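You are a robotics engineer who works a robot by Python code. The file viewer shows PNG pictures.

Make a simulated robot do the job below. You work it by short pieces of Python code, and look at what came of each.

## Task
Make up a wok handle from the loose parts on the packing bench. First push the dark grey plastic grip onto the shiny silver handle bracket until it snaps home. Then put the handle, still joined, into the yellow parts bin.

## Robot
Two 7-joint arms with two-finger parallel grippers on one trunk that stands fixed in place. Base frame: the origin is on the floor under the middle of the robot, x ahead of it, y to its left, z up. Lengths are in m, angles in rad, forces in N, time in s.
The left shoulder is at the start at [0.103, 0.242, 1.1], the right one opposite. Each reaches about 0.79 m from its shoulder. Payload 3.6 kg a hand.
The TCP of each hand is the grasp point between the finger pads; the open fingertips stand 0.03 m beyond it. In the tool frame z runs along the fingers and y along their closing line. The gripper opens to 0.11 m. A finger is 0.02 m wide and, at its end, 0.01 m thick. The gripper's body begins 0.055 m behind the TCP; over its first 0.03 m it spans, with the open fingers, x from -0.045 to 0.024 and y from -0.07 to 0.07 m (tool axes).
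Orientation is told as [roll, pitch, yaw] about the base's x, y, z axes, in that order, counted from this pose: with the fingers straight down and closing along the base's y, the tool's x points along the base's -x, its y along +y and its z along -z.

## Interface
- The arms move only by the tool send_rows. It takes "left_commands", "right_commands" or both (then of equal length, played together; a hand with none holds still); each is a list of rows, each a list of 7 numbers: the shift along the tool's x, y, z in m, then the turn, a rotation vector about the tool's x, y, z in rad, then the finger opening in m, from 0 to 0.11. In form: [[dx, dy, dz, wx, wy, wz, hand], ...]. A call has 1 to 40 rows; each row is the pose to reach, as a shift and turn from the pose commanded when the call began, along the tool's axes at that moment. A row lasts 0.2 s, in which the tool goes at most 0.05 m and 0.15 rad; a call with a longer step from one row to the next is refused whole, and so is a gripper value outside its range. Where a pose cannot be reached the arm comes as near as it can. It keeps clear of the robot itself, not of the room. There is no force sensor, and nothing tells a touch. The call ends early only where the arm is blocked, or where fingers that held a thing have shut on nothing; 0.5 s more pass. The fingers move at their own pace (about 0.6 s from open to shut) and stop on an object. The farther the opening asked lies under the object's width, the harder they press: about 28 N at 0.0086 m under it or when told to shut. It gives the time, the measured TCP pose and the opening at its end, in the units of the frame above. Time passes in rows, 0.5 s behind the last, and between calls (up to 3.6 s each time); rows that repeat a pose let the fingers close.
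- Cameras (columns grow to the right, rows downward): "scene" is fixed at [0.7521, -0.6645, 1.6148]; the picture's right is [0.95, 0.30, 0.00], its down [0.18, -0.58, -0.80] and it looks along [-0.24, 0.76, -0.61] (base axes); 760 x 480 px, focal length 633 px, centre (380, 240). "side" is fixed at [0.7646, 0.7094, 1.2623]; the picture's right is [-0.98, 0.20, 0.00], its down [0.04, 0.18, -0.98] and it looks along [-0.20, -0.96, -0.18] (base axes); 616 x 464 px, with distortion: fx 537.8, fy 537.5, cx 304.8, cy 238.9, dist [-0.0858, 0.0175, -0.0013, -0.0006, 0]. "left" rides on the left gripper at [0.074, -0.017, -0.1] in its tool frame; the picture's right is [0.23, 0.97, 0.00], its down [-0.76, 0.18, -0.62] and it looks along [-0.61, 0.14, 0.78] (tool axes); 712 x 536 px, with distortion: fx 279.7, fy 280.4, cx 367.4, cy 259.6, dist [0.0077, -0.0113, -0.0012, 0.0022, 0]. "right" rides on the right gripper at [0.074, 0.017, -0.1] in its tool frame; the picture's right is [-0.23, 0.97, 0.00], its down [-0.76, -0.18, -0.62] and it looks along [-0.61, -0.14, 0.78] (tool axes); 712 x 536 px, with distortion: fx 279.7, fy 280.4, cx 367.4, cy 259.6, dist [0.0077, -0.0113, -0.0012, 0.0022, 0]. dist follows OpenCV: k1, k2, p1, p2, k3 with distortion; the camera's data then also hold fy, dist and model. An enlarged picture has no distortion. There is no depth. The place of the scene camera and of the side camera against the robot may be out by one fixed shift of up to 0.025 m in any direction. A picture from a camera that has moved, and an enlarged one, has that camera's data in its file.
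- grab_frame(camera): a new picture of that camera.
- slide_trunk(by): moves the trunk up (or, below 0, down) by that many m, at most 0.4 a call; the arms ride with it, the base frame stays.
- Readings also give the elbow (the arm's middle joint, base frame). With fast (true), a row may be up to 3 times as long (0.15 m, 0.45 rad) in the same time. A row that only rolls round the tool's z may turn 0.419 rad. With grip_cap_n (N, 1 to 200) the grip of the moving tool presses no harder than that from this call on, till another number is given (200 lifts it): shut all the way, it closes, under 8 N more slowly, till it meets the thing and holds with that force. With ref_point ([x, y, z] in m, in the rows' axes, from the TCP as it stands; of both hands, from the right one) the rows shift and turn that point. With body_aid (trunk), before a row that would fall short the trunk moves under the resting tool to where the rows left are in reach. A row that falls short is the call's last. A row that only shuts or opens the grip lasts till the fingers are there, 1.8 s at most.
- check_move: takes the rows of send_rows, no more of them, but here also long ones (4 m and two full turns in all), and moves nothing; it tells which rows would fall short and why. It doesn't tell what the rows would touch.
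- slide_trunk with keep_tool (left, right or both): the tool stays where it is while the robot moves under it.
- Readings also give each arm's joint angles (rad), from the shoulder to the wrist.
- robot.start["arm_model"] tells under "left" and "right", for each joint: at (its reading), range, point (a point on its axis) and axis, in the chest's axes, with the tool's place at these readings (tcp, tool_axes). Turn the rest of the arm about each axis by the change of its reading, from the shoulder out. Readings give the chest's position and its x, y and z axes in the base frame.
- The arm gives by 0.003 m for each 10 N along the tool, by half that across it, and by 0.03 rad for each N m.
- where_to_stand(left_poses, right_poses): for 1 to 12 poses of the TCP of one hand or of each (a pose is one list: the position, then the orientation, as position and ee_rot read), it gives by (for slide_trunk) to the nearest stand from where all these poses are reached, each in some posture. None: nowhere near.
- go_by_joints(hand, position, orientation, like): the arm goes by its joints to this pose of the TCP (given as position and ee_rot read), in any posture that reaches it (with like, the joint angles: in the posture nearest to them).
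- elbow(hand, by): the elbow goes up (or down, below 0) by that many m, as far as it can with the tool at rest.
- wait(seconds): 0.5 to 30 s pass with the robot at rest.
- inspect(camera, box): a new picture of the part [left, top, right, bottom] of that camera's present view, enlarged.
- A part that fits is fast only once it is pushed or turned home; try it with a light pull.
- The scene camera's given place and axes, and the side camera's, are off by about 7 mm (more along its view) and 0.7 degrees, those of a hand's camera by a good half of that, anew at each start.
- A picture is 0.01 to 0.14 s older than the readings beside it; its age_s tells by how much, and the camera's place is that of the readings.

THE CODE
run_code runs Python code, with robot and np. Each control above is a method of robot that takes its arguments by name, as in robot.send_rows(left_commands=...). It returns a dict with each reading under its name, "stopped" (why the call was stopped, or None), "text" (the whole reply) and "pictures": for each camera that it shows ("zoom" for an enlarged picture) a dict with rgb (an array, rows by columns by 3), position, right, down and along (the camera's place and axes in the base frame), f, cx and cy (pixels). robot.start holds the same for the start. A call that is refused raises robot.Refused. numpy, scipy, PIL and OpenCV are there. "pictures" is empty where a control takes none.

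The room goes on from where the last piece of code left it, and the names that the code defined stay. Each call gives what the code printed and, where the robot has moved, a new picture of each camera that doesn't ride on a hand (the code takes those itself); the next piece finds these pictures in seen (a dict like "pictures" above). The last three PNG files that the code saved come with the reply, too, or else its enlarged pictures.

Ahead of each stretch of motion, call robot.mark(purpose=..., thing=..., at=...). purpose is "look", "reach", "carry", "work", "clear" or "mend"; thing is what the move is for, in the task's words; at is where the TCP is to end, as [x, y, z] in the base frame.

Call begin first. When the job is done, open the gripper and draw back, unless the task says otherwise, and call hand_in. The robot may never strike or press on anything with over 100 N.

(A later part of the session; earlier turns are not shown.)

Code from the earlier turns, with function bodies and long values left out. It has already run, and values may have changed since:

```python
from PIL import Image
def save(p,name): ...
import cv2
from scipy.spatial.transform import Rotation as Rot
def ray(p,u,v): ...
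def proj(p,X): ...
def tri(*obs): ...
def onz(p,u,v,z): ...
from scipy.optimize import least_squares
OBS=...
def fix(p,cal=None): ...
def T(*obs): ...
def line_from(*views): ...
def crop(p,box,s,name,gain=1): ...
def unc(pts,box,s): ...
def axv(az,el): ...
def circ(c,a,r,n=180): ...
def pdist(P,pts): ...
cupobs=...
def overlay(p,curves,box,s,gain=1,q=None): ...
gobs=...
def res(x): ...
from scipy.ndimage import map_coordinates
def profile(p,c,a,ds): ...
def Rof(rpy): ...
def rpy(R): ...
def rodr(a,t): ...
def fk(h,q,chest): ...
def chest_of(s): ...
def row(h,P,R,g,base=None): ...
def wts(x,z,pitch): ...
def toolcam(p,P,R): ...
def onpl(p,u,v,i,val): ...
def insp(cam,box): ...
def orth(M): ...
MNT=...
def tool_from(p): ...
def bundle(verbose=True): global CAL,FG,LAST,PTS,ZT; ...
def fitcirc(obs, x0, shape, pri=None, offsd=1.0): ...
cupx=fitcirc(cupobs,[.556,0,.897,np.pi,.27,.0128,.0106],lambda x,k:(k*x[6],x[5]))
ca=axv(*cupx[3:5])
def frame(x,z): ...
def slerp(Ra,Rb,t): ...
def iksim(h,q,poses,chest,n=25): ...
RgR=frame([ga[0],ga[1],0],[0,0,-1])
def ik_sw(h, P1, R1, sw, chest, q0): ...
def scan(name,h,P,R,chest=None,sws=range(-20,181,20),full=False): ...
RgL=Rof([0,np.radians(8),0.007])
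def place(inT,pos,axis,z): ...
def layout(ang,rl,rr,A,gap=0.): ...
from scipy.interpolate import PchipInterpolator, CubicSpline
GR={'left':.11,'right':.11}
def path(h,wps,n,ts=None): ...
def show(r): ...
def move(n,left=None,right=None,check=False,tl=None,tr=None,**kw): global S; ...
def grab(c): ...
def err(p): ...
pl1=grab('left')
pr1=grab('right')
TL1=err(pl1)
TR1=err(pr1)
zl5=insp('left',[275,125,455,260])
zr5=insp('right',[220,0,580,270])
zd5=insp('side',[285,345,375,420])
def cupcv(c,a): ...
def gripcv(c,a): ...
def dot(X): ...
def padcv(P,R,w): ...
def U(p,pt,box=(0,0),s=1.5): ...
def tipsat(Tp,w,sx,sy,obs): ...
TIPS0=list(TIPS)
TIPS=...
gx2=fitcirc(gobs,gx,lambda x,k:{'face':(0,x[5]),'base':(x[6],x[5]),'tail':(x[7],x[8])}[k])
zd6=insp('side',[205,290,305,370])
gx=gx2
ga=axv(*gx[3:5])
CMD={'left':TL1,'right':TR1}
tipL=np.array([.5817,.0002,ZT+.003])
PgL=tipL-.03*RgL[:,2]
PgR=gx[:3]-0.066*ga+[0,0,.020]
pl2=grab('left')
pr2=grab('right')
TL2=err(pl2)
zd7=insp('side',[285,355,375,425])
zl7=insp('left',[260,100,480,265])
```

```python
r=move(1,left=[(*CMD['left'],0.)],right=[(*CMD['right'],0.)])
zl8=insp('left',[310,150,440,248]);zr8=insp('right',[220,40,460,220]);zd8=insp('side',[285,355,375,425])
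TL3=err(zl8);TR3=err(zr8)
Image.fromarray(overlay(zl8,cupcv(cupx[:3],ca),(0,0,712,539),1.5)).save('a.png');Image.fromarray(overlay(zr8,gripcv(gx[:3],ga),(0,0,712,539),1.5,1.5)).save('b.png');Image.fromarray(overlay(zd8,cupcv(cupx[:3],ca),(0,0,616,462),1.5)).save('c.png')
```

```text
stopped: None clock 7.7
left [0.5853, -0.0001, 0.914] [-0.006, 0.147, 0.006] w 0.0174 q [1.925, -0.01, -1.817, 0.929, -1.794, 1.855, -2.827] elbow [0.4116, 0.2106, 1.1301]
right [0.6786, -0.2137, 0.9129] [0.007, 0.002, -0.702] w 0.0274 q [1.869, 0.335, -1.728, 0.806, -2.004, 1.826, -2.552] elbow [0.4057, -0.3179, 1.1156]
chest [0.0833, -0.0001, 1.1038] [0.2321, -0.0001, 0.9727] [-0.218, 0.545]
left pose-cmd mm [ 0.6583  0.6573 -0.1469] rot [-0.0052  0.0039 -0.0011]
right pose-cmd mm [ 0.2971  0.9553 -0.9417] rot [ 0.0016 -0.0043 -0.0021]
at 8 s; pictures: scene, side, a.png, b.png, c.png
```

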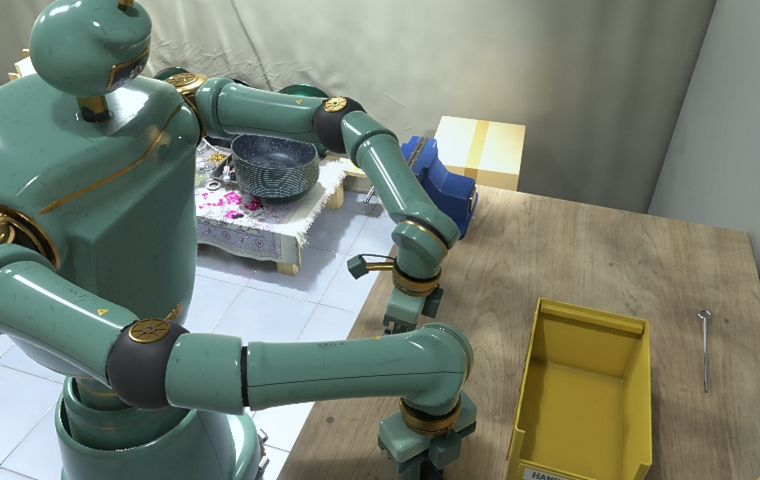

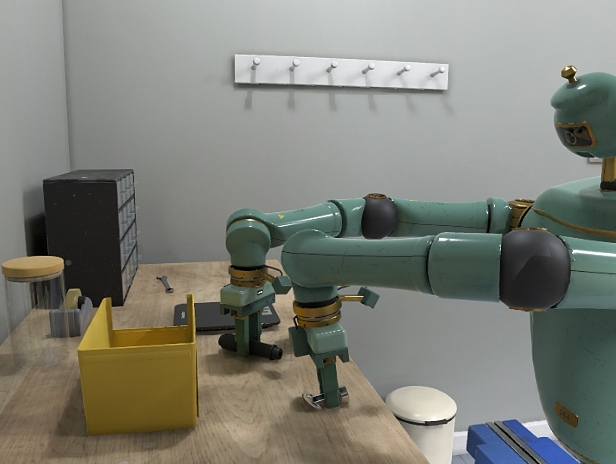

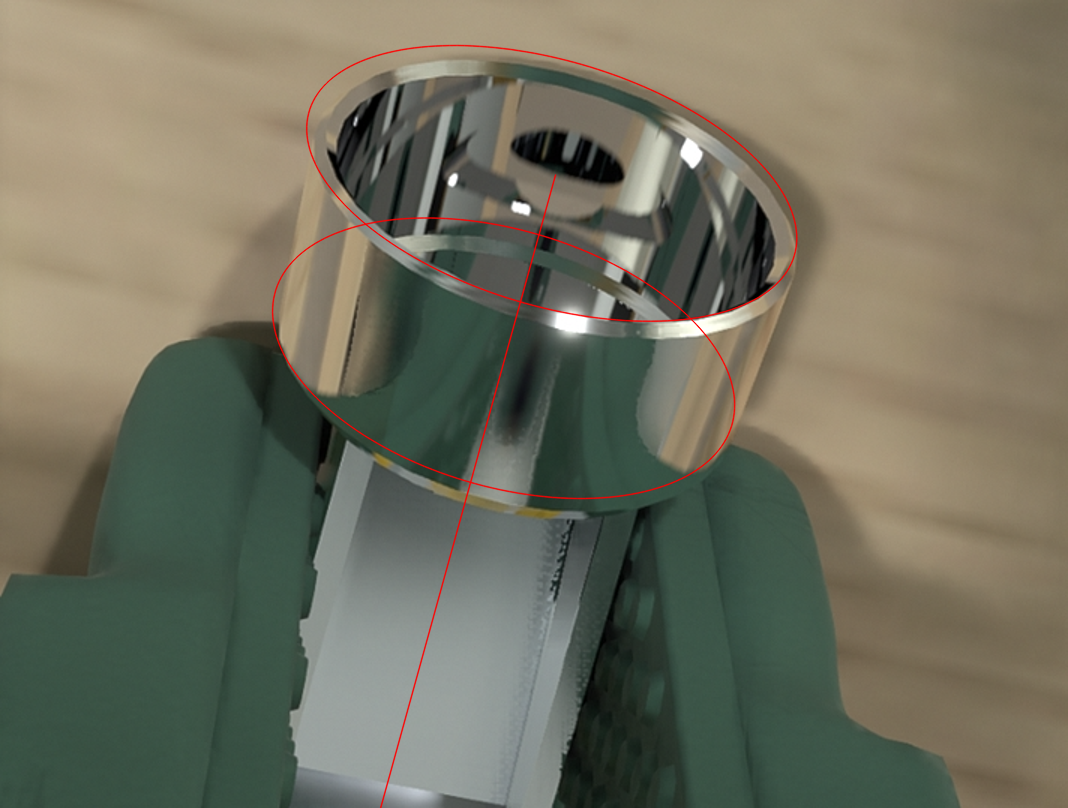

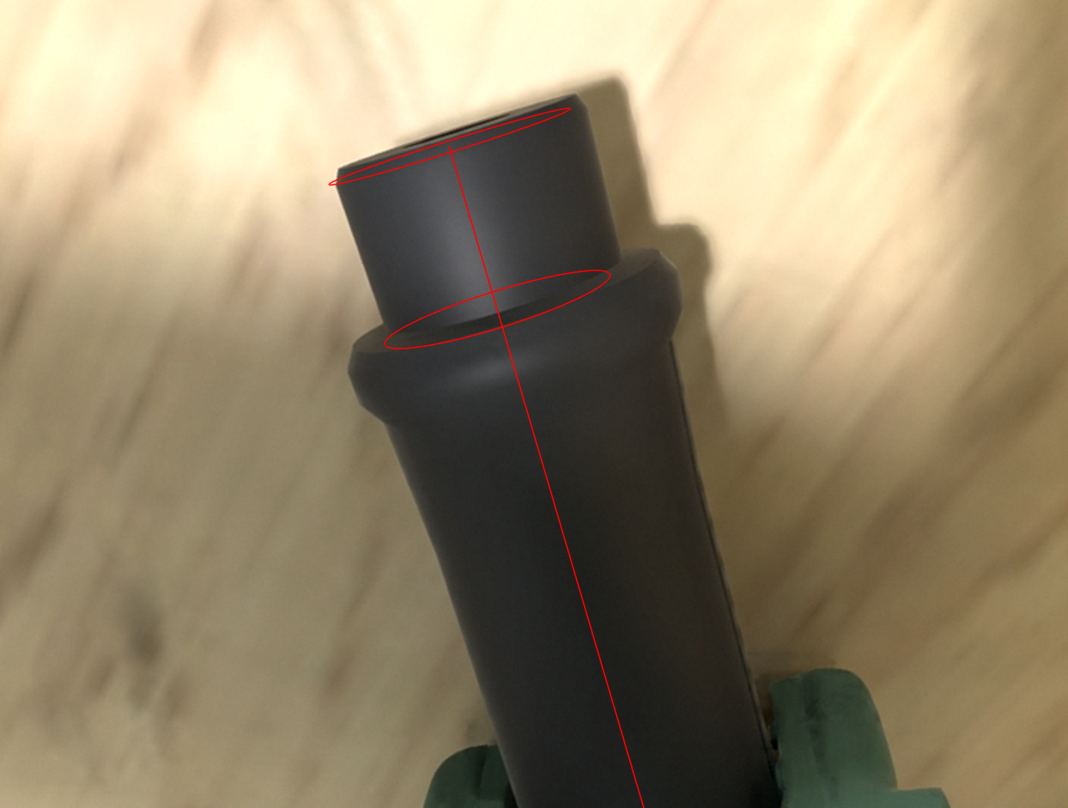

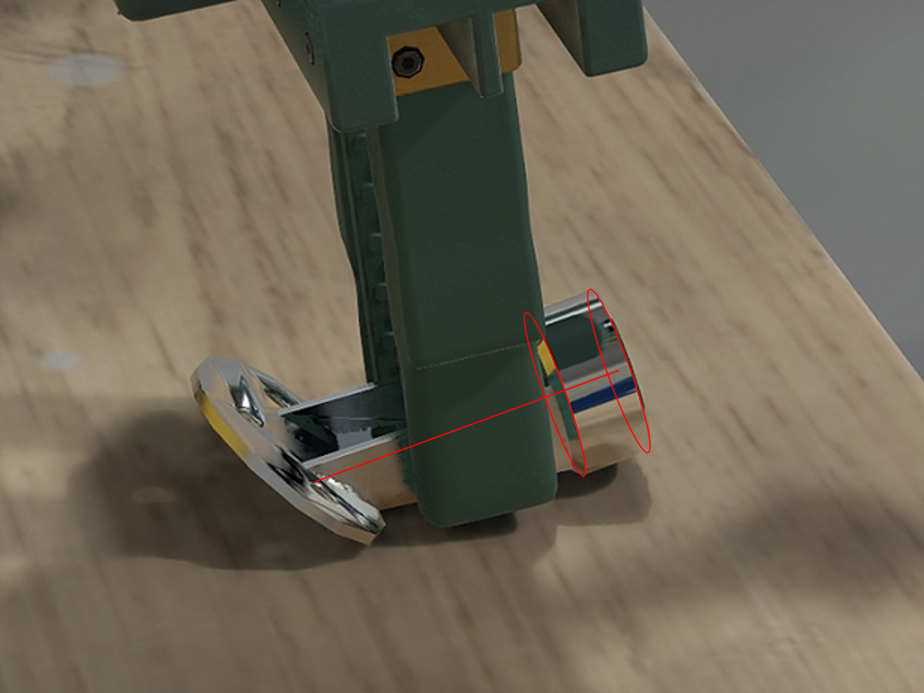

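```python
from scipy.spatial import cKDTree
cupT=(TL3[1].T@(cupx[:3]+[.0007,0,0]-TL3[0]),TL3[1].T@ca);spT=(TR3[1].T@(gx[:3]+.0007*ga-TR3[0]),TR3[1].T@ga);print(cupT,spT)
def boxp(x,y,z,st=.006):
    g=np.stack(np.meshgrid(*[np.linspace(a,b,max(2,int((b-a)/st)+1)) for a,b in(x,y,z)],indexing='ij'),-1);m=np.zeros(g.shape[:3],bool);m[[0,-1]]=1;m[:,[0,-1]]=1;m[:,:,[0,-1]]=1;return g[m]
def cylp(r,z0,z1): return np.vstack([circ(np.array([0,0,z]),np.array([0,0,1.]),r,40) for z in np.arange(z0,z1,.008)])
def handp(h,w):
    s=-1 if h=='left' else 1;M=MNT[h][1]
    return np.vstack([boxp((-.01,.01),(-w/2-.011,w/2+.011),(.005,.03)),boxp((-.01,.01),(-w/2-.015,w/2+.015),(-.055,.005)),boxp((-.026,.026),(-.062,.062),(-.08,-.055)),boxp((-.032,.032),(-.062,.062),(-.11,-.08)),boxp((-.047,-.02),(-.025,.025),(-.1,-.055)),cylp(.043,-.14,-.11),cylp(.055,-.25,-.14),
      boxp((-.018,.018),(-.018,.018),(-.03,.002))@M.T+MNT[h][0],np.linspace([.04,s*.01,-.125],[.08,s*.018,-.115],8)])
A=np.array([.565,-.03,.975]);LAY=(-45,-38,45)
L0,R1_,uax=layout(*LAY,A,.018);_,R2_,_=layout(*LAY,A,-.018)
wl=[(CMD['left'][0]+[0,0,.02],CMD['left'][1],0.),(L0[0],L0[1],0.)]
wr=[(CMD['right'][0]+[0,0,.02],CMD['right'][1],0.),(R1_[0]-.06*uax,slerp(CMD['right'][1],R1_[1],.85),0.),(R1_[0],R1_[1],0.)]
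def poses(h,rows): 
    P,R=CMD[h];return [(P+R@np.array(r[:3]),R@Rot.from_rotvec(r[3:6]).as_matrix()) for r in rows]
tl=[0,.07,1];tr=[0,.07,.65,1];N=28
HL=handp('left',.017);HR=handp('right',.027)
pls=poses('left',path('left',wl,N,tl))+[L0];prs=poses('right',path('right',wr,N,tr))+[R2_]
for (a,b),(c,d) in list(zip(pls,prs))[::2]:
    X=HL@b.T+a;Y=HR@d.T+c;print(round(cKDTree(X).query(Y)[0].min(),3),X[:,2].min().round(3),Y[:,2].min().round(3),X[:,0].max().round(3),Y[:,0].max().round(3),(a+b@cupT[0]).round(3))
move(N,left=wl,right=wr,tl=tl,tr=tr,check=True)
scan('L','left',*L0);scan('R','right',*R2_)
```

```text
(array([ 0.0265, -0.0005,  0.0204]), array([ 0.9914, -0.0021, -0.1307])) (array([ 0.0664, -0.0011,  0.0192]), array([ 1.    , -0.0021,  0.0028]))
0.056 0.883 0.885 0.675 0.743 [ 0.557 -0.001  0.897]
0.056 0.891 0.893 0.675 0.743 [ 0.557 -0.001  0.905]
0.056 0.902 0.905 0.675 0.743 [ 0.557 -0.001  0.917]
0.056 0.911 0.916 0.675 0.741 [ 0.555 -0.001  0.926]
0.056 0.921 0.927 0.677 0.735 [ 0.552 -0.003  0.937]
0.05 0.93 0.937 0.683 0.724 [ 0.55  -0.006  0.948]
0.04 0.938 0.944 0.693 0.712 [ 0.548 -0.01   0.958]
0.016 0.944 0.949 0.706 0.699 [ 0.547 -0.016  0.966]
0.006 0.948 0.95 0.721 0.691 [ 0.547 -0.022  0.972]
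0.008 0.952 0.95 0.734 0.682 [ 0.551 -0.028  0.976]
0.014 0.955 0.951 0.742 0.67 [ 0.556 -0.032  0.978]
0.038 0.957 0.951 0.743 0.661 [ 0.56  -0.032  0.977]
0.042 0.958 0.951 0.739 0.654 [ 0.563 -0.031  0.976]
0.045 0.957 0.951 0.737 0.65 [ 0.565 -0.03   0.975]
0.014 0.957 0.951 0.736 0.625 [ 0.565 -0.03   0.975]
CHECK every row is in reach {'left_commands': (np.float64(0.007), np.float64(0.19)), 'right_commands': (np.float64(0.01), np.float64(0.082))}
L 40:0.20 60:0.38 80:0.41 100:0.41 120:0.23
R 40:0.05 60:0.38 80:0.63 100:0.60 120:0.34 140:0.03 180:0.19
at 8 s; pictures: scene, side
```

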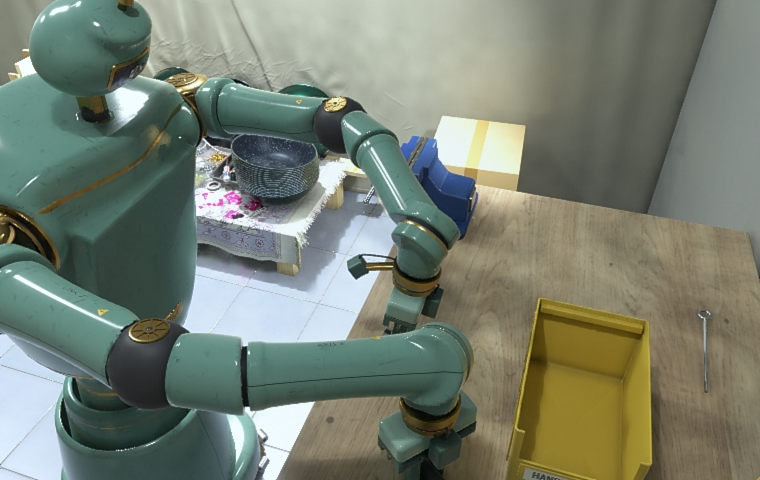

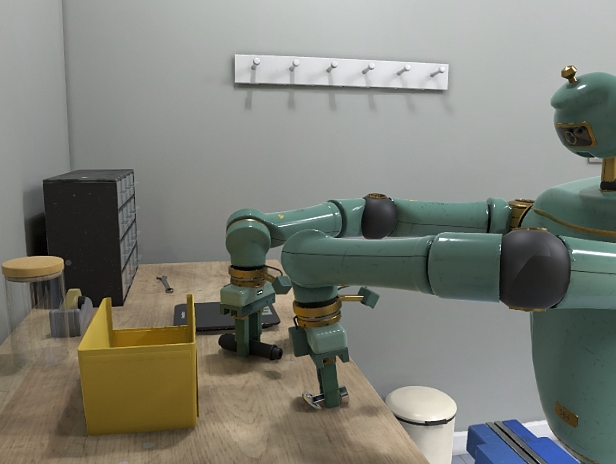

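```python
ACC=.2
def path(h,wps,n,ts=None):
    W=[(CMD[h][0],CMD[h][1],GR[h])]+list(wps)
    X=np.array([row(h,P,R,g) for P,R,g in W])
    if ts is None:
        d=np.r_[0,np.cumsum([max(np.linalg.norm(X[i+1,:3]-X[i,:3])/.05,np.linalg.norm(X[i+1,3:6]-X[i,3:6])/.15,1e-6) for i in range(len(X)-1)])];ts=d/d[-1]
    f=PchipInterpolator(ts,X);t=np.arange(1,n+1)/n
    a=ACC;v=1/(1-a);s=np.where(t<a,v*t*t/2/a,np.where(t>1-a,1-v*(1-t)**2/2/a,v*(t-a/2)))
    Y=f(np.clip(s,0,1));Y[:,6]=np.clip(Y[:,6],0,.11);return Y.tolist()
A=np.array([.555,-.01,.975]);LAY=(-45,-40,48)
L0,R1_,uax=layout(*LAY,A,.014);_,R2_,_=layout(*LAY,A,-.013)
PL,RL=CMD['left'];PR,RR=CMD['right']
wl=[(PL+[0,0,.018],slerp(RL,L0[1],.03),0.),(PL+(L0[0]-PL)*[.3,.6,.8],slerp(RL,L0[1],.5),0.),(L0[0],L0[1],0.)]
wr=[(PR+[0,0,.018],RR,0.),(R1_[0]-.11*uax+[0,-.01,0],slerp(RR,R1_[1],.85),0.),(R1_[0],R1_[1],0.)]
tl=[0,.07,.53,1];tr=[0,.07,.6,1];N=26
pls=poses('left',path('left',wl,N,tl))+[L0];prs=poses('right',path('right',wr,N,tr))+[R2_]
print([round(cKDTree(HL@b.T+a).query(HR@d.T+c)[0].min(),3).item() for (a,b),(c,d) in zip(pls,prs)])
move(N,left=wl,right=wr,tl=tl,tr=tr,check=True)
scan('L','left',*L0);scan('R','right',*R2_)
```

```text
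[0.056, 0.056, 0.056, 0.056, 0.057, 0.057, 0.056, 0.056, 0.061, 0.048, 0.036, 0.033, 0.036, 0.041, 0.043, 0.048, 0.05, 0.047, 0.045, 0.05, 0.056, 0.056, 0.053, 0.053, 0.049, 0.047, 0.023]
CHECK left hand would fall short: row 14, 15 (row 14: the arm is stretched; short by 0.002 m and 0.105 rad; another posture of the arm reaches the last pose; with body_aid the robot looks for a place from which the rows are in reach) {'left_commands': (np.float64(0.007), np.float64(0.131)), 'right_commands': (np.float64(0.017), np.float64(0.091))}
L 40:0.18 60:0.48 80:0.52 100:0.51 120:0.24
R 40:0.07 60:0.39 80:0.58 100:0.53 120:0.30 140:0.02 180:0.16
at 8 s; pictures: scene, side
```

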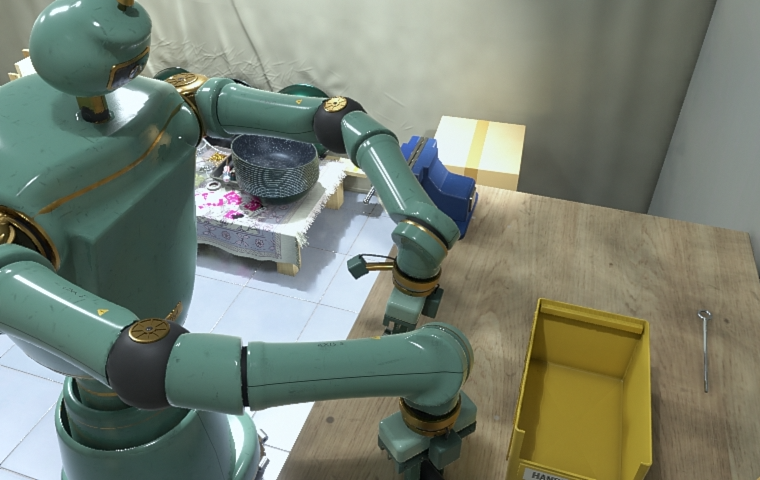

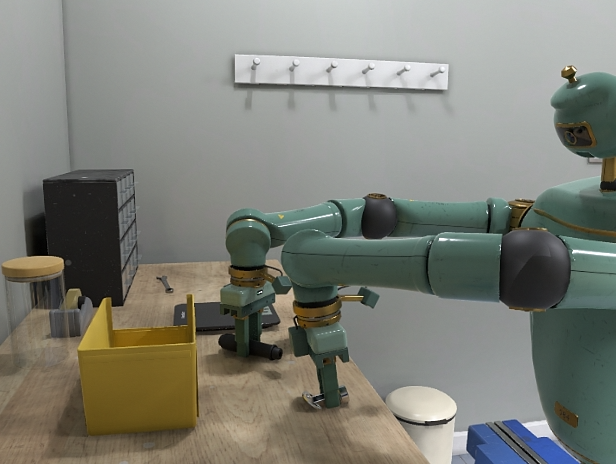

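```python
def midR(Ra,Rb,t,tz):
    z=Ra[:,2]*(1-tz)+Rb[:,2]*tz;z/=np.linalg.norm(z);x=slerp(Ra,Rb,t)[:,0];x=x-z*(x@z);return frame(x,z)
wl=[(PL+[0,0,.018],midR(RL,L0[1],.03,0),0.),(PL+(L0[0]-PL)*[.6,.7,.8],midR(RL,L0[1],.5,.35),0.),(L0[0],L0[1],0.)]
pls=poses('left',path('left',wl,N,tl))+[L0]
cl=[round(cKDTree(HL@b.T+a).query(HR@d.T+c)[0].min(),3).item() for (a,b),(c,d) in zip(pls,prs)];print(cl)
print([round(np.linalg.norm(a-.19*b[:,2]-[.103,.242,1.1]),3).item() for a,b in pls])
if min(cl[:-1])>.028:
    robot.mark(purpose='carry',thing='dark grey plastic grip, lined up with the silver handle bracket',at=R1_[0].tolist())
    r=move(N,left=wl,right=wr,tl=tl,tr=tr)
    if r:
        pl4=grab('left');pr4=grab('right');TL4=err(pl4);TR4=err(pr4);save(pl4,'a.png');save(pr4,'b.png')
```

```text
[0.056, 0.056, 0.057, 0.058, 0.059, 0.062, 0.063, 0.063, 0.066, 0.067, 0.056, 0.046, 0.043, 0.047, 0.049, 0.049, 0.053, 0.057, 0.055, 0.05, 0.052, 0.054, 0.05, 0.051, 0.05, 0.047, 0.023]
[0.564, 0.564, 0.564, 0.564, 0.564, 0.563, 0.563, 0.563, 0.563, 0.562, 0.561, 0.56, 0.559, 0.558, 0.558, 0.559, 0.561, 0.564, 0.566, 0.569, 0.571, 0.572, 0.572, 0.572, 0.572, 0.572, 0.572]
stopped: None clock 13.4
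left [0.5488, 0.0187, 0.9935] [0.707, -0.101, 2.266] w 0.0174 q [1.878, 0.127, -1.593, 0.838, -1.607, 2.234, -0.834] elbow [0.4125, 0.254, 1.1266]
right [0.6033, -0.0748, 0.987] [0.843, 0.004, -0.786] w 0.0274 q [1.576, 0.686, -1.236, 1.862, -2.316, 1.185, -1.491] elbow [0.3554, -0.4188, 1.0518]
chest [0.0834, -0.0001, 1.1067] [0.2306, 0.0, 0.9731] [-0.218, 0.545]
left pose-cmd mm [ 0.592   2.4603 -0.8819] rot [-0.0008  0.0041 -0.0048]
right pose-cmd mm [0.2096 1.5041 0.0323] rot [ 0.0017 -0.0025 -0.0018]
at 13 s; pictures: scene, side, a.png, b.png
```

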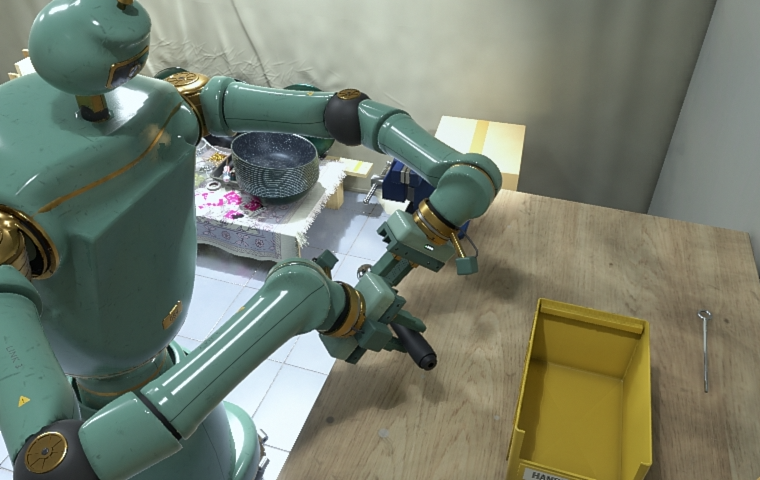

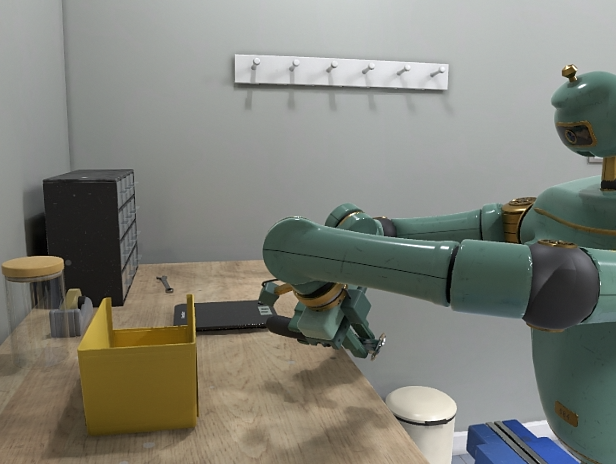

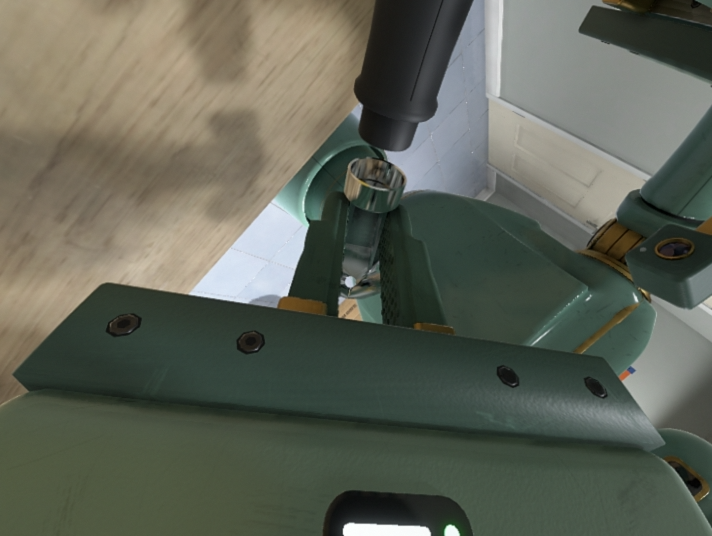

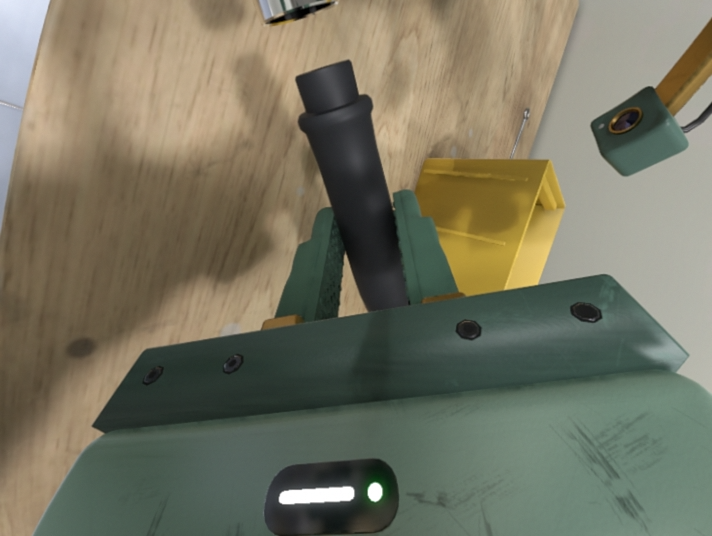

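```python
zl9=insp('left',[295,85,475,220]);zr9=insp('right',[225,0,415,142]);zl10=insp('left',[300,0,520,165])
print(tool_from(zl9)[0],TL4[0],tool_from(zr9)[0],TR4[0])
def inb(Tp,inT): return Tp[0]+Tp[1]@inT[0],Tp[1]@inT[1]
cv=cupcv(*inb(TL4,cupT))+gripcv(*inb(TR4,spT))
Image.fromarray(overlay(zl9,cv,(150,0,560,539),2.4,1.6)).save('a.png');Image.fromarray(overlay(zr9,cv,(100,0,600,539),2.2,1.4)).save('b.png')
print(inb(TL4,cupT),inb(TR4,spT))
```

```text
[0.5494 0.0196 0.9925] [0.5494 0.0196 0.9925] [ 0.6025 -0.0749  0.9885] [ 0.6025 -0.0749  0.9885]
(array([ 0.5554, -0.0076,  0.9741]), array([ 0.7037, -0.7105, -0.0023])) (array([ 0.5652, -0.0183,  0.975 ]), array([-0.7058,  0.7084, -0.0005]))
at 13 s; pictures: a.png, b.png
```

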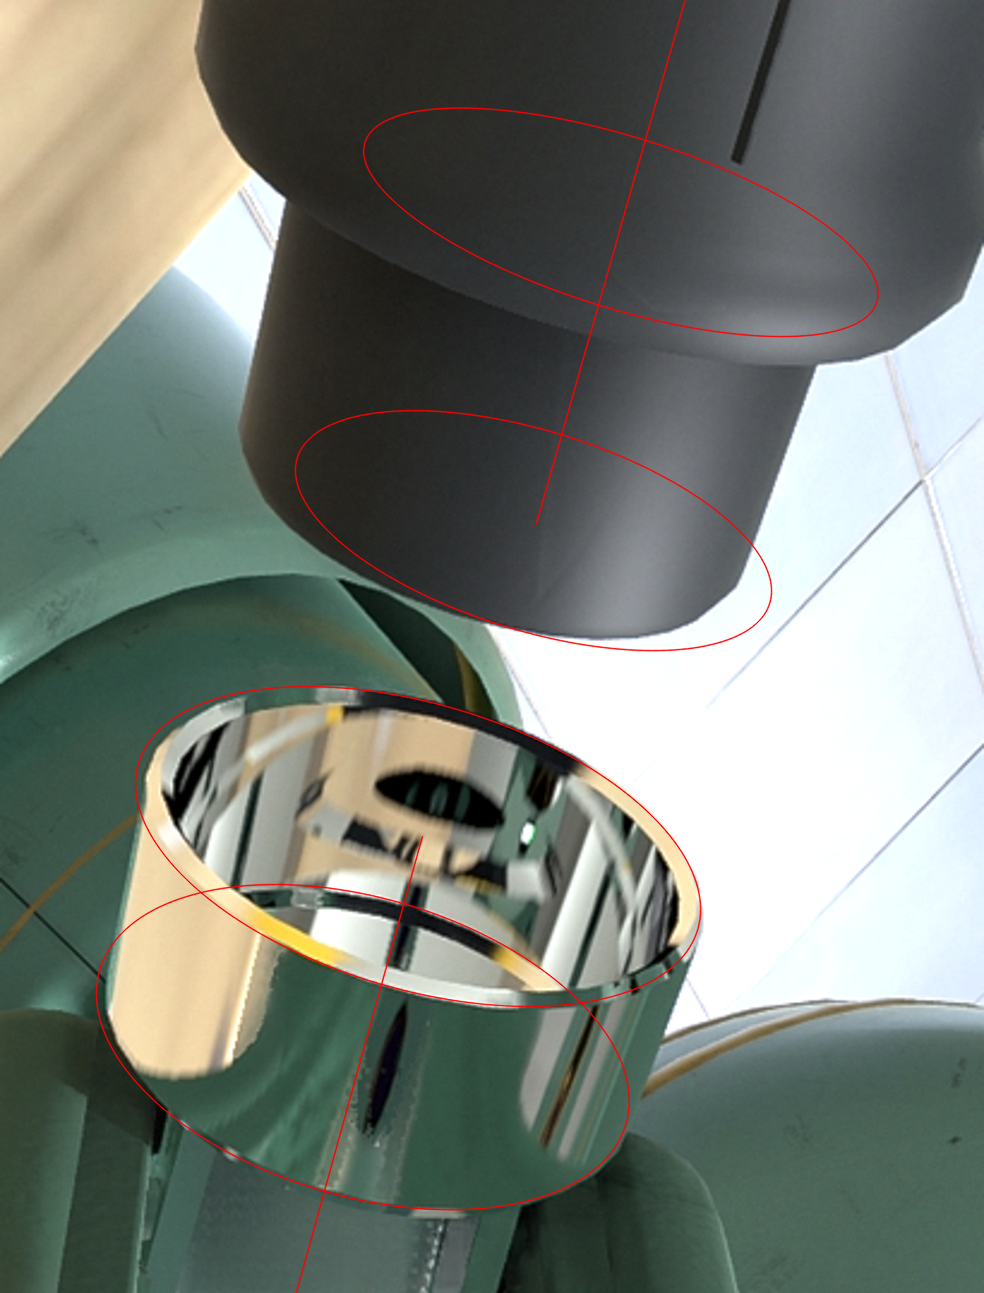

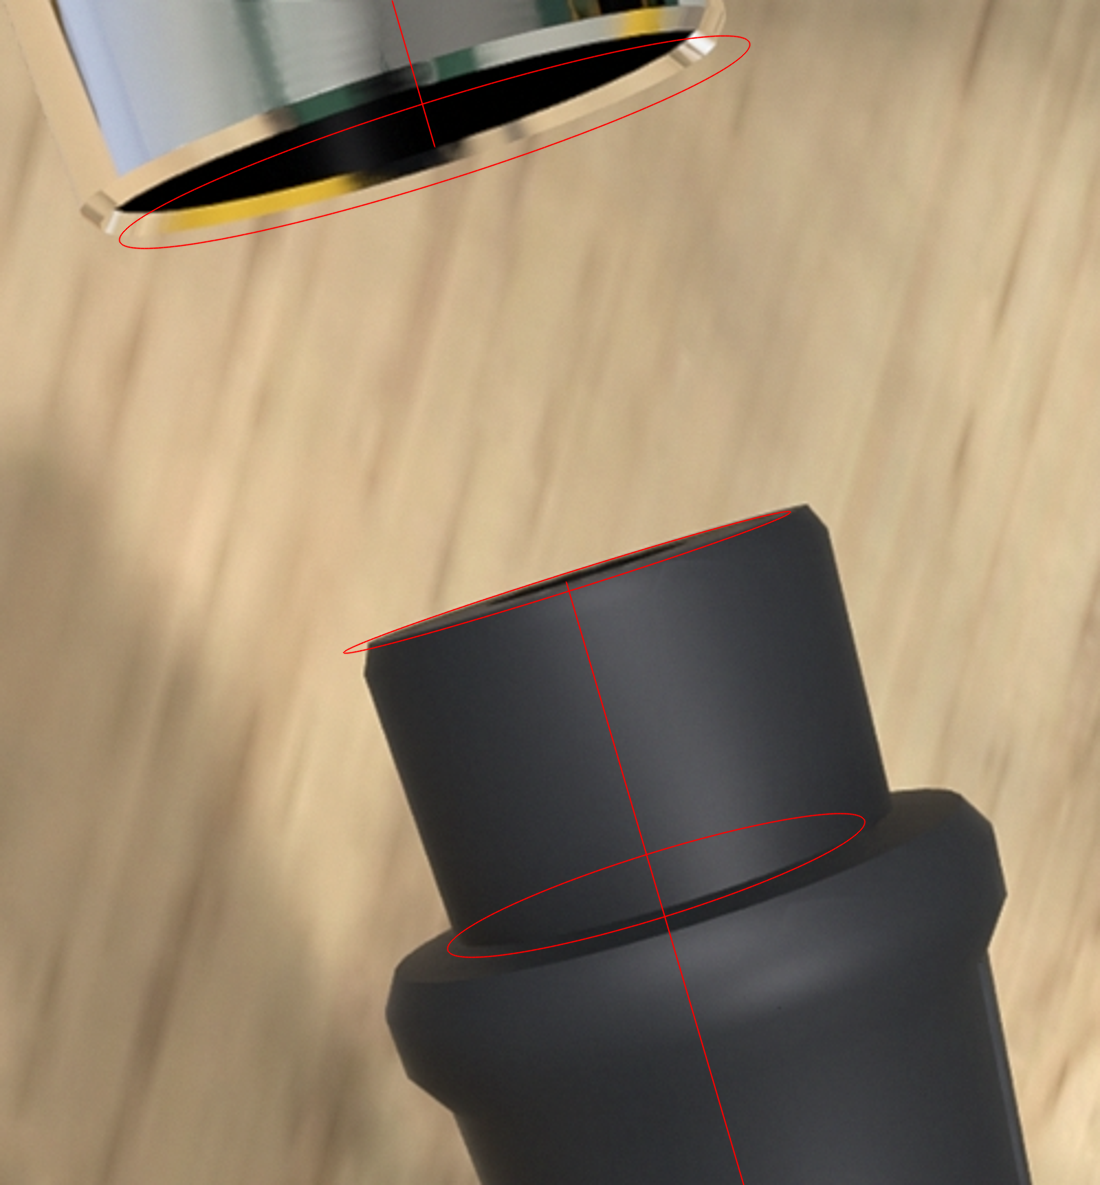

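```python
BL=(150,0);BR=(100,0)
def midplane(p,la,lb):
    q=fix(p);ns=[]
    for a,b in(la,lb):
        o,d1=ray(q,*a);_,d2=ray(q,*b);n=np.cross(d1,d2);ns.append(n/np.linalg.norm(n))
    n=ns[0]+ns[1];return o,n/np.linalg.norm(n)
def tang(q,c,a,pts):
    out=[]
    for uv in pts:
        o,d=ray(q,*uv);n=np.cross(d,a);out.append(abs((c-o)@n)/np.linalg.norm(n))
    return np.array(out)
qL,qR=fix(zl9),fix(zr9)
cm=unc([(318,686),(240,698),(175,730),(146,775),(150,830),(200,895),(290,955),(383,987),(520,1005),(620,995),(682,955),(701,910),(665,830),(585,765),(470,708)],BL,2.4)
cb=unc([(108,1010),(135,1075),(225,1147),(330,1192),(440,1210),(530,1203),(600,1172)],BL,2.4)
csl=unc([(145,782),(108,1005),(700,935),(632,1120)],BL,2.4)
ci=unc([(117,209),(270,133),(430,84),(620,39),(693,32),(670,49),(510,120),(350,175),(170,211)],BR,2.2)
co=unc([(81,208),(118,177),(272,106),(425,60),(618,13),(726,20)],BR,2.2)
csr=unc([(8,0),(81,208),(726,20)],BR,2.2)
c0,a0=inb(TL4,cupT)
def res(x):
    c=x[:3];a=axv(*x[3:5])
    return np.r_[pdist(proj(qL,circ(c,a,x[5])),cm),pdist(proj(qL,circ(c-x[6]*a,a,x[5])),cb),(tang(qL,c,a,csl)-x[5])*9000,(tang(qR,c,a,csr)-x[5])*10000,pdist(proj(qR,circ(c-x[8]*a,a,x[7])),ci),pdist(proj(qR,circ(c-x[9]*a,a,x[5])),co)]
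s=least_squares(res,np.r_[T(U(zl9,(423,845),BL,2.4),U(zr9,(405,120),BR,2.2))[0],np.arctan2(a0[1],a0[0]),0,.0127,.0106,.0115,0,0.0003],x_scale=[.001]*3+[.02]*2+[.001]*5);print(s.x.round(5).tolist(),np.degrees(s.x[3:5]),s.fun.std())
cC,aC=s.x[:3],axv(*s.x[3:5])
ssl=unc([(286,201),(240,430),(816,366),(738,585)],BL,2.4);sel=unc([(243,450),(265,500),(340,567),(480,622),(600,639),(690,625),(738,587)],BL,2.4)
ssr=unc([(364,677),(452,930),(826,528),(890,793)],BR,2.2);sfr=unc([(369,644),(807,504)],BR,2.2)
g0,b0=inb(TR4,spT)
zr10=insp('right',[230,45,470,225])
def edges(p,c,a,ds):
    q=fix(p);g=cv2.GaussianBlur(p['rgb'].astype(float),(0,0),.8);out=[]
    for d in ds:
        X=c-d*a;n=np.cross(a,X-q['position']);n/=np.linalg.norm(n);rr=[]
        for sg in (1,-1):
            r=np.arange(0.0095,0.018,0.00002);P=proj(q,X+sg*r[:,None]*n);v=np.stack([map_coordinates(g[...,k],[P[:,1],P[:,0]],order=3,mode='nearest') for k in range(3)],1).sum(1);rr.append(P[np.argmax(np.gradient(v))])
        out.append(rr)
    return np.array(out)
eL=edges(zl10,g0,b0,np.arange(.023,.040,.003));eR=edges(zr10,g0,b0,np.arange(.023,.062,.005))
def res(x):
    c=x[:3];a=axv(*x[3:5]);r=[]
    for q,E in((qL2,eL),(qR2,eR)):
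        for e in E: t=tang(q,c,a,e);r.append((t[0]-t[1])*5000)
    for uv in sfr:
        o,d=ray(qR,*uv);X=o+d*((c-o)@d);r.append((X-c)@a*10000)
    return np.r_[r,(tang(qL,c,a,ssl)-x[5])*9000,(tang(qR,c,a,ssr)-x[5])*10000,pdist(proj(qL,circ(c-x[6]*a,a,x[5])),sel)]
qL2,qR2=fix(zl10),fix(zr10)
s=least_squares(res,np.r_[g0,np.arctan2(b0[1],b0[0]),0,.0104,.0007],x_scale=[.001]*3+[.02]*2+[.001]*2);print(s.x.round(5).tolist(),np.degrees(s.x[3:5]),s.fun.round(1))
cG,aG=s.x[:3],axv(*s.x[3:5])
print('radii L',np.array([tang(qL2,cG,aG,e) for e in eL]).T*1000,'R',np.array([tang(qR2,cG,aG,e) for e in eR]).T*1000)
print('cup-spigot in right tool mm',TR4[1].T@(cC-cG)*1000,'axes',TR4[1].T@-aC,TR4[1].T@aG)
print('cup in left tool',TL4[1].T@(cC-TL4[0]),TL4[1].T@aC,'grip in right',TR4[1].T@(cG-TR4[0]))
cv=cupcv(cC,aC)+gripcv(cG,aG)
zl11=insp('left',[260,140,480,305])
Image.fromarray(overlay(zl11,cv,(150,0,560,539),2.2,1.8)).save('a.png');Image.fromarray(overlay(zr9,cv,(100,0,600,539),1.5,1.4)).save('b.png')
```

```text
[0.55449, -0.00777, 0.97376, -0.78159, -0.01687, 0.01288, 0.01061, 0.01161, 0.00031, 0.00071] [-44.7818  -0.9667] 1.3846824408152387
[0.56662, -0.01697, 0.97427, 2.34877, -0.00139, 0.01039, 0.00051] [134.5744  -0.0798] [-0.   0.   0.1  0.3  0.5 -0.7 -0.2 -0.7 -0.8 -1.2 -1.4 -1.6 -2.1  6.5
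 -0.7  0.7  0.2  0.1 -0.6 -1.   1.9  1.3  0.4  1.7  2.4  1.5 -1.7 -1.2
 -0.2  1.8  0.8]
radii L [[13.0278 12.9381 12.8483 12.895  13.0197 13.1249]
 [13.0341 12.9322 12.8303 12.8445 12.9168 13.2599]] R [[13.1729 12.9522 12.951  13.0896 13.2281 13.3864 13.4649 15.3315]
 [13.2227 13.0999 13.1163 13.3315 13.5068 13.7018 13.8767 14.0317]]
cup-spigot in right tool mm [15.0742 -1.8029 -1.1846] axes [ 0.9999  0.0071 -0.0129] [1.     0.001  0.0076]
cup in left tool [ 0.0261 -0.0002  0.0212] [ 0.992  -0.0181 -0.1252] grip in right [ 0.0663 -0.0004  0.0212]
at 13 s; pictures: a.png, b.png
```

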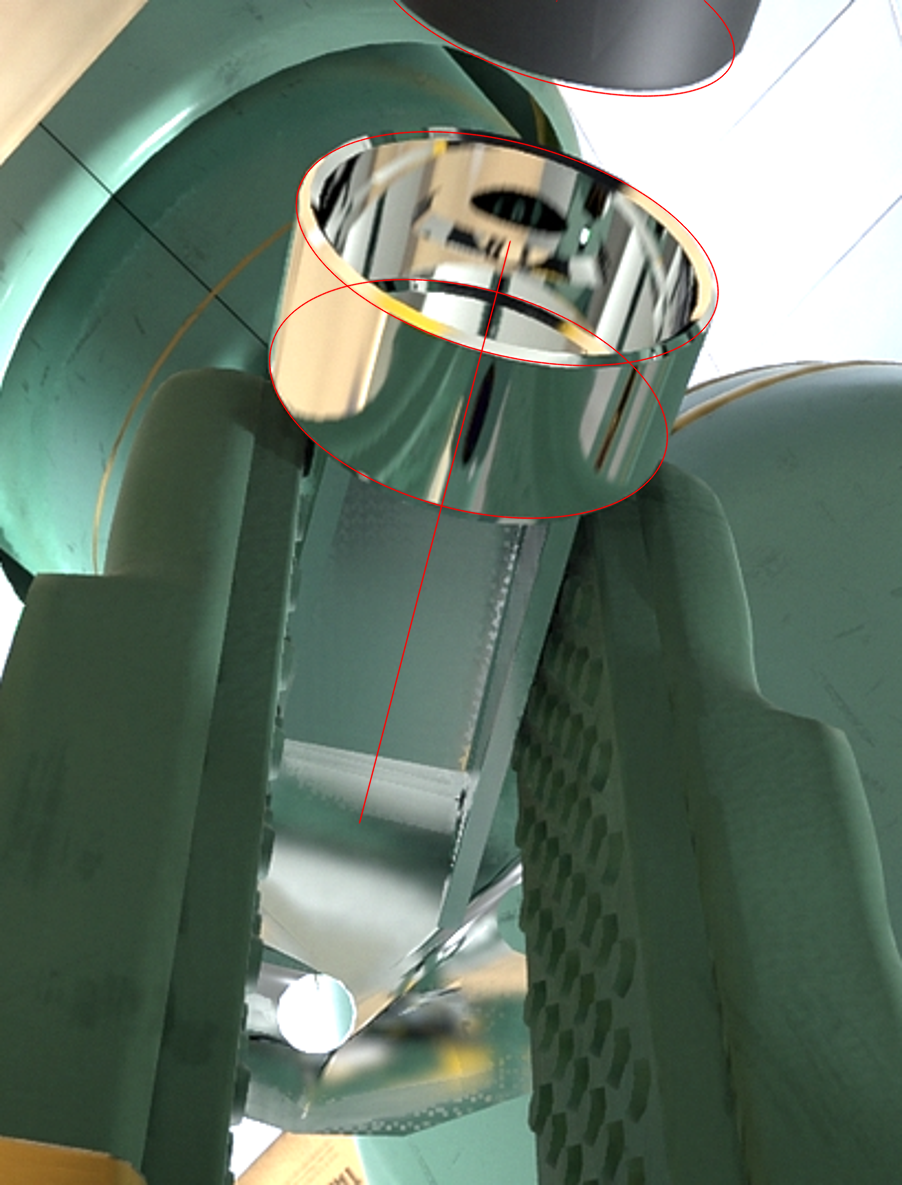

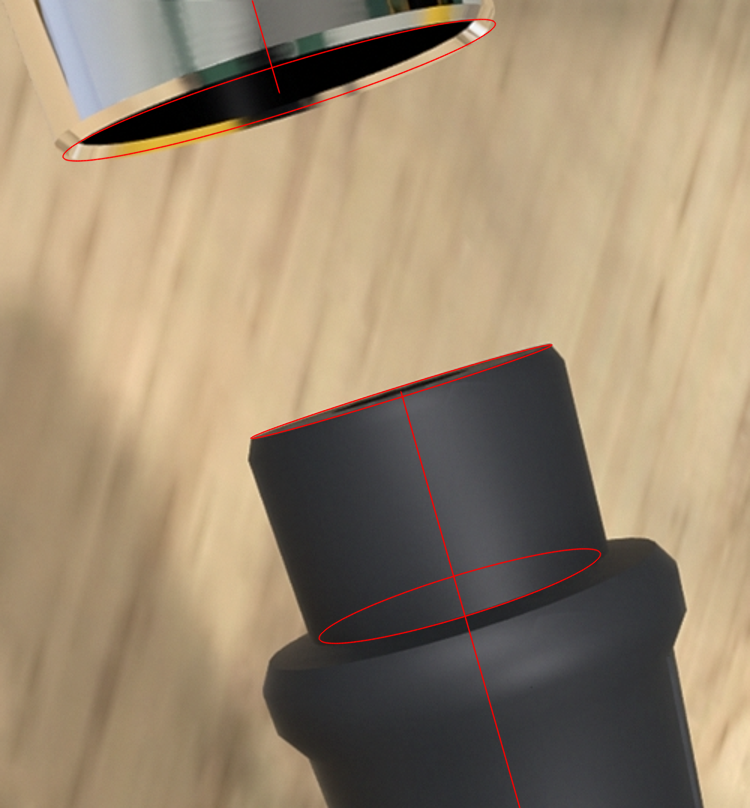

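```python
spT=(TR4[1].T@(cG-TR4[0]),TR4[1].T@aG)
def relmove(h,d,w=(0,0,0),ref=(0,0,0)):
    P,R=CMD[h];Rn=R@Rot.from_rotvec(w).as_matrix();ref=np.array(ref);return P+R@(ref+np.array(d))-Rn@ref,Rn
robot.mark(purpose='work',thing='push the dark grey plastic grip onto the silver handle bracket',at=relmove('right',[.028,-.0018,-.0012])[0].tolist())
r=move(5,right=[(*relmove('right',[.0135,-.0018,-.0012],[0,.013,.005],spT[0]),0.)])
def look(name='a.png'):
    global zL,zR
    zL=insp('left',[295,105,475,240]);zR=insp('right',[225,0,415,142]);err(zL);err(zR)
    Image.fromarray(overlay(zL,[],(180,0,580,480),2.2,1.6)).save('a.png');Image.fromarray(overlay(zR,[],(150,50,600,539),2.2,1.4)).save('b.png')
look()
```

```text
stopped: None clock 14.7
left [0.5486, 0.0182, 0.9938] [0.707, -0.1, 2.262] w 0.0174 q [1.878, 0.127, -1.593, 0.838, -1.607, 2.234, -0.834] elbow [0.4129, 0.252, 1.1246]
right [0.5898, -0.0656, 0.9869] [0.839, 0.016, -0.777] w 0.0274 q [1.574, 0.681, -1.239, 1.901, -2.334, 1.201, -1.454] elbow [0.3594, -0.4179, 1.051]
chest [0.0834, -0.0001, 1.1068] [0.2305, 0.0, 0.9731] [-0.218, 0.545]
left pose-cmd mm [ 0.3491  1.8966 -1.385 ] rot [-0.0026  0.0034 -0.0061]
right pose-cmd mm [-1.5232  3.1577 -0.0197] rot [-0.0007  0.0004 -0.0008]
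at 15 s; pictures: scene, side, a.png, b.png
```

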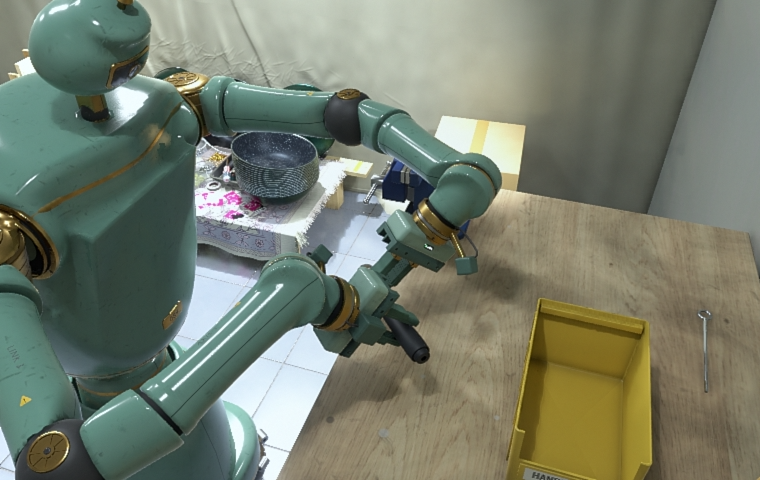

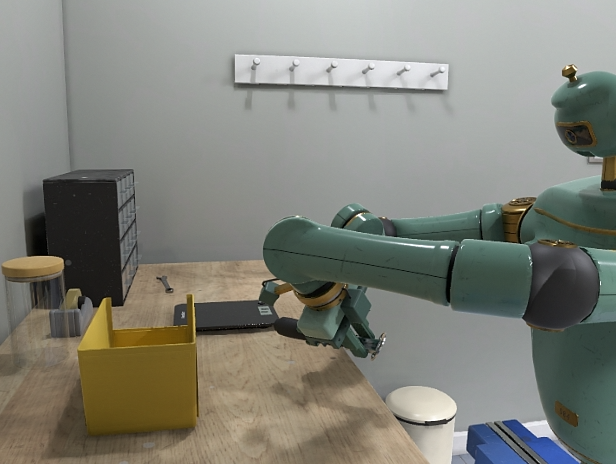

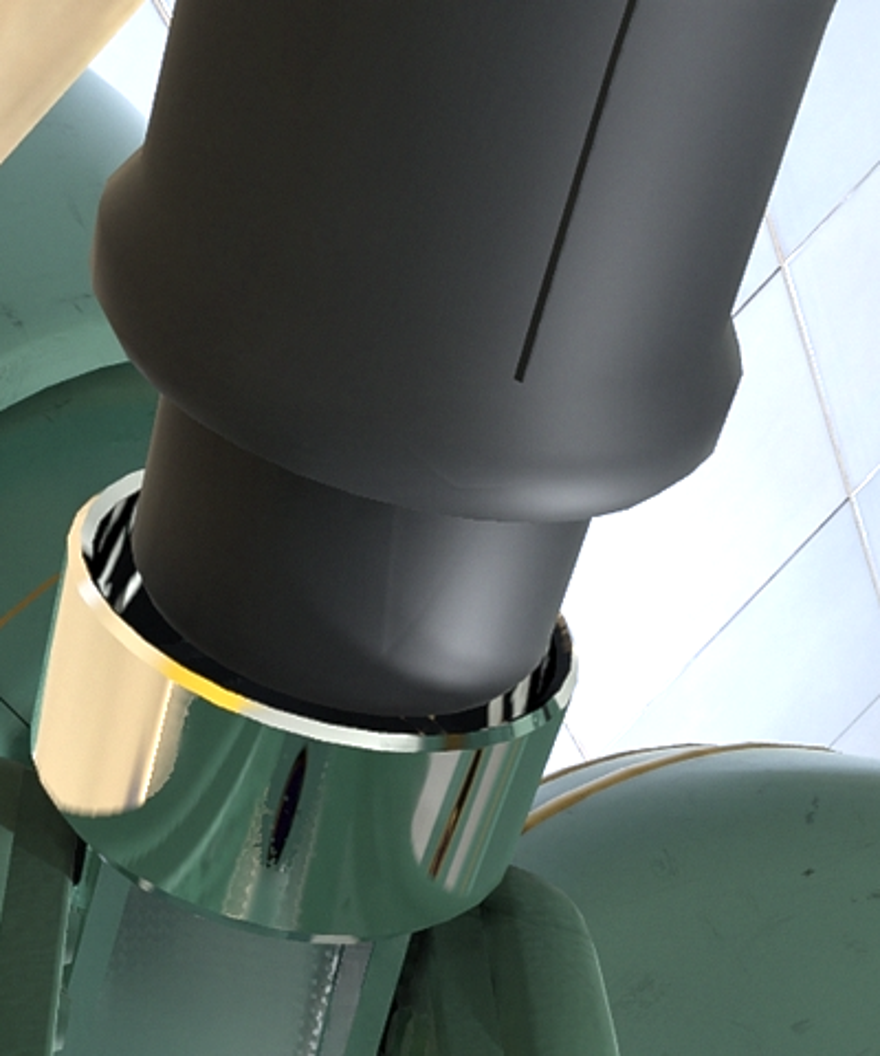

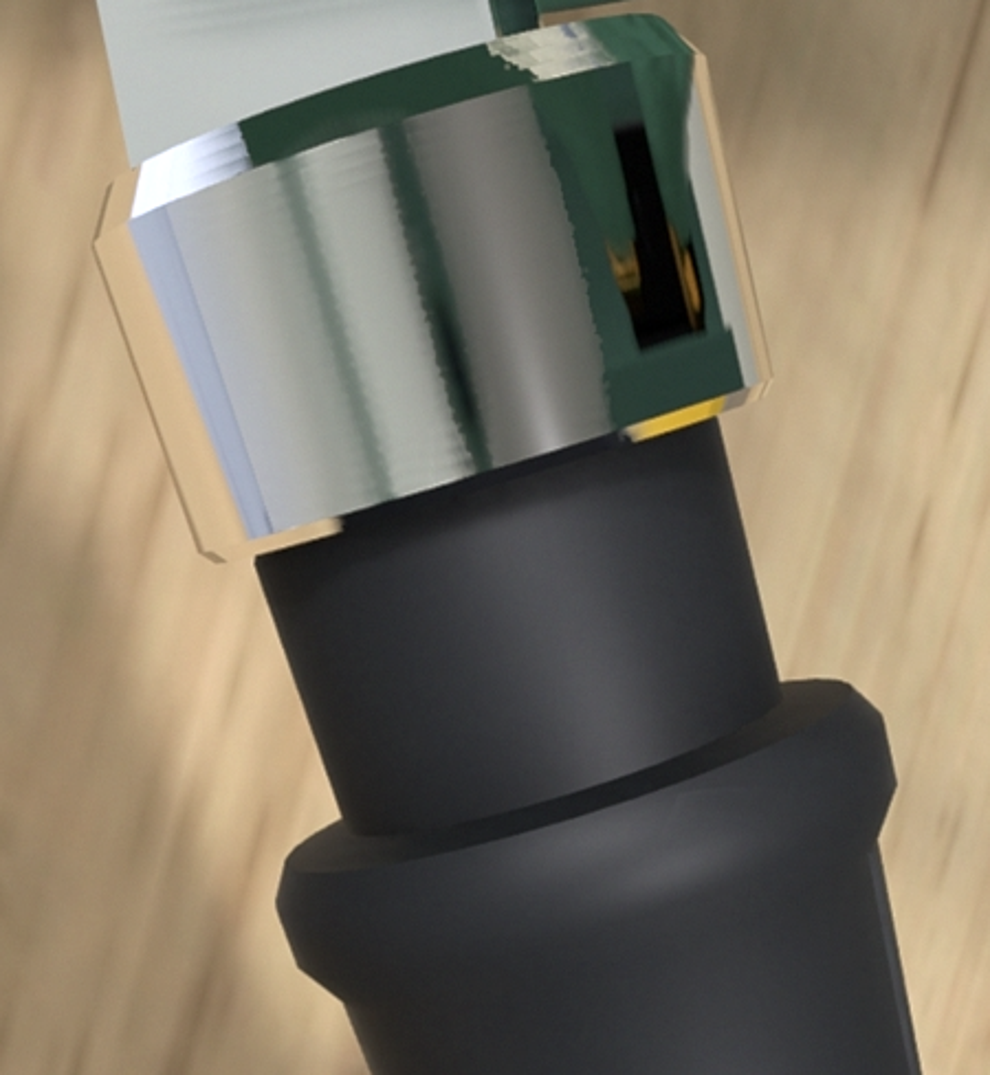

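```python
dy=CMD['right'][1].T@(CMD['left'][1]@[0,-.0005,0]);print(dy)
r=move(8,right=[(*relmove('right',np.array([.016,0,0])+dy),0.)])
look()
```

```text
[-0.      0.      0.0005]
stopped: None clock 16.6
left [0.5478, 0.0193, 0.9932] [0.704, -0.105, 2.265] w 0.0174 q [1.878, 0.129, -1.595, 0.841, -1.607, 2.238, -0.836] elbow [0.4148, 0.253, 1.1211]
right [0.5818, -0.0564, 0.9868] [0.838, 0.014, -0.783] w 0.0274 q [1.578, 0.667, -1.248, 1.93, -2.375, 1.222, -1.405] elbow [0.3593, -0.4114, 1.0538]
chest [0.0834, -0.0002, 1.1068] [0.2305, -0.0001, 0.9731] [-0.218, 0.545]
left pose-cmd mm [-0.1313  1.8681 -0.8815] rot [-0.0012  0.0086 -0.0078]
right pose-cmd mm [ 0.6226 -0.5247 -1.0543] rot [-0.001  -0.0016 -0.0065]
at 17 s; pictures: scene, side, a.png, b.png
```

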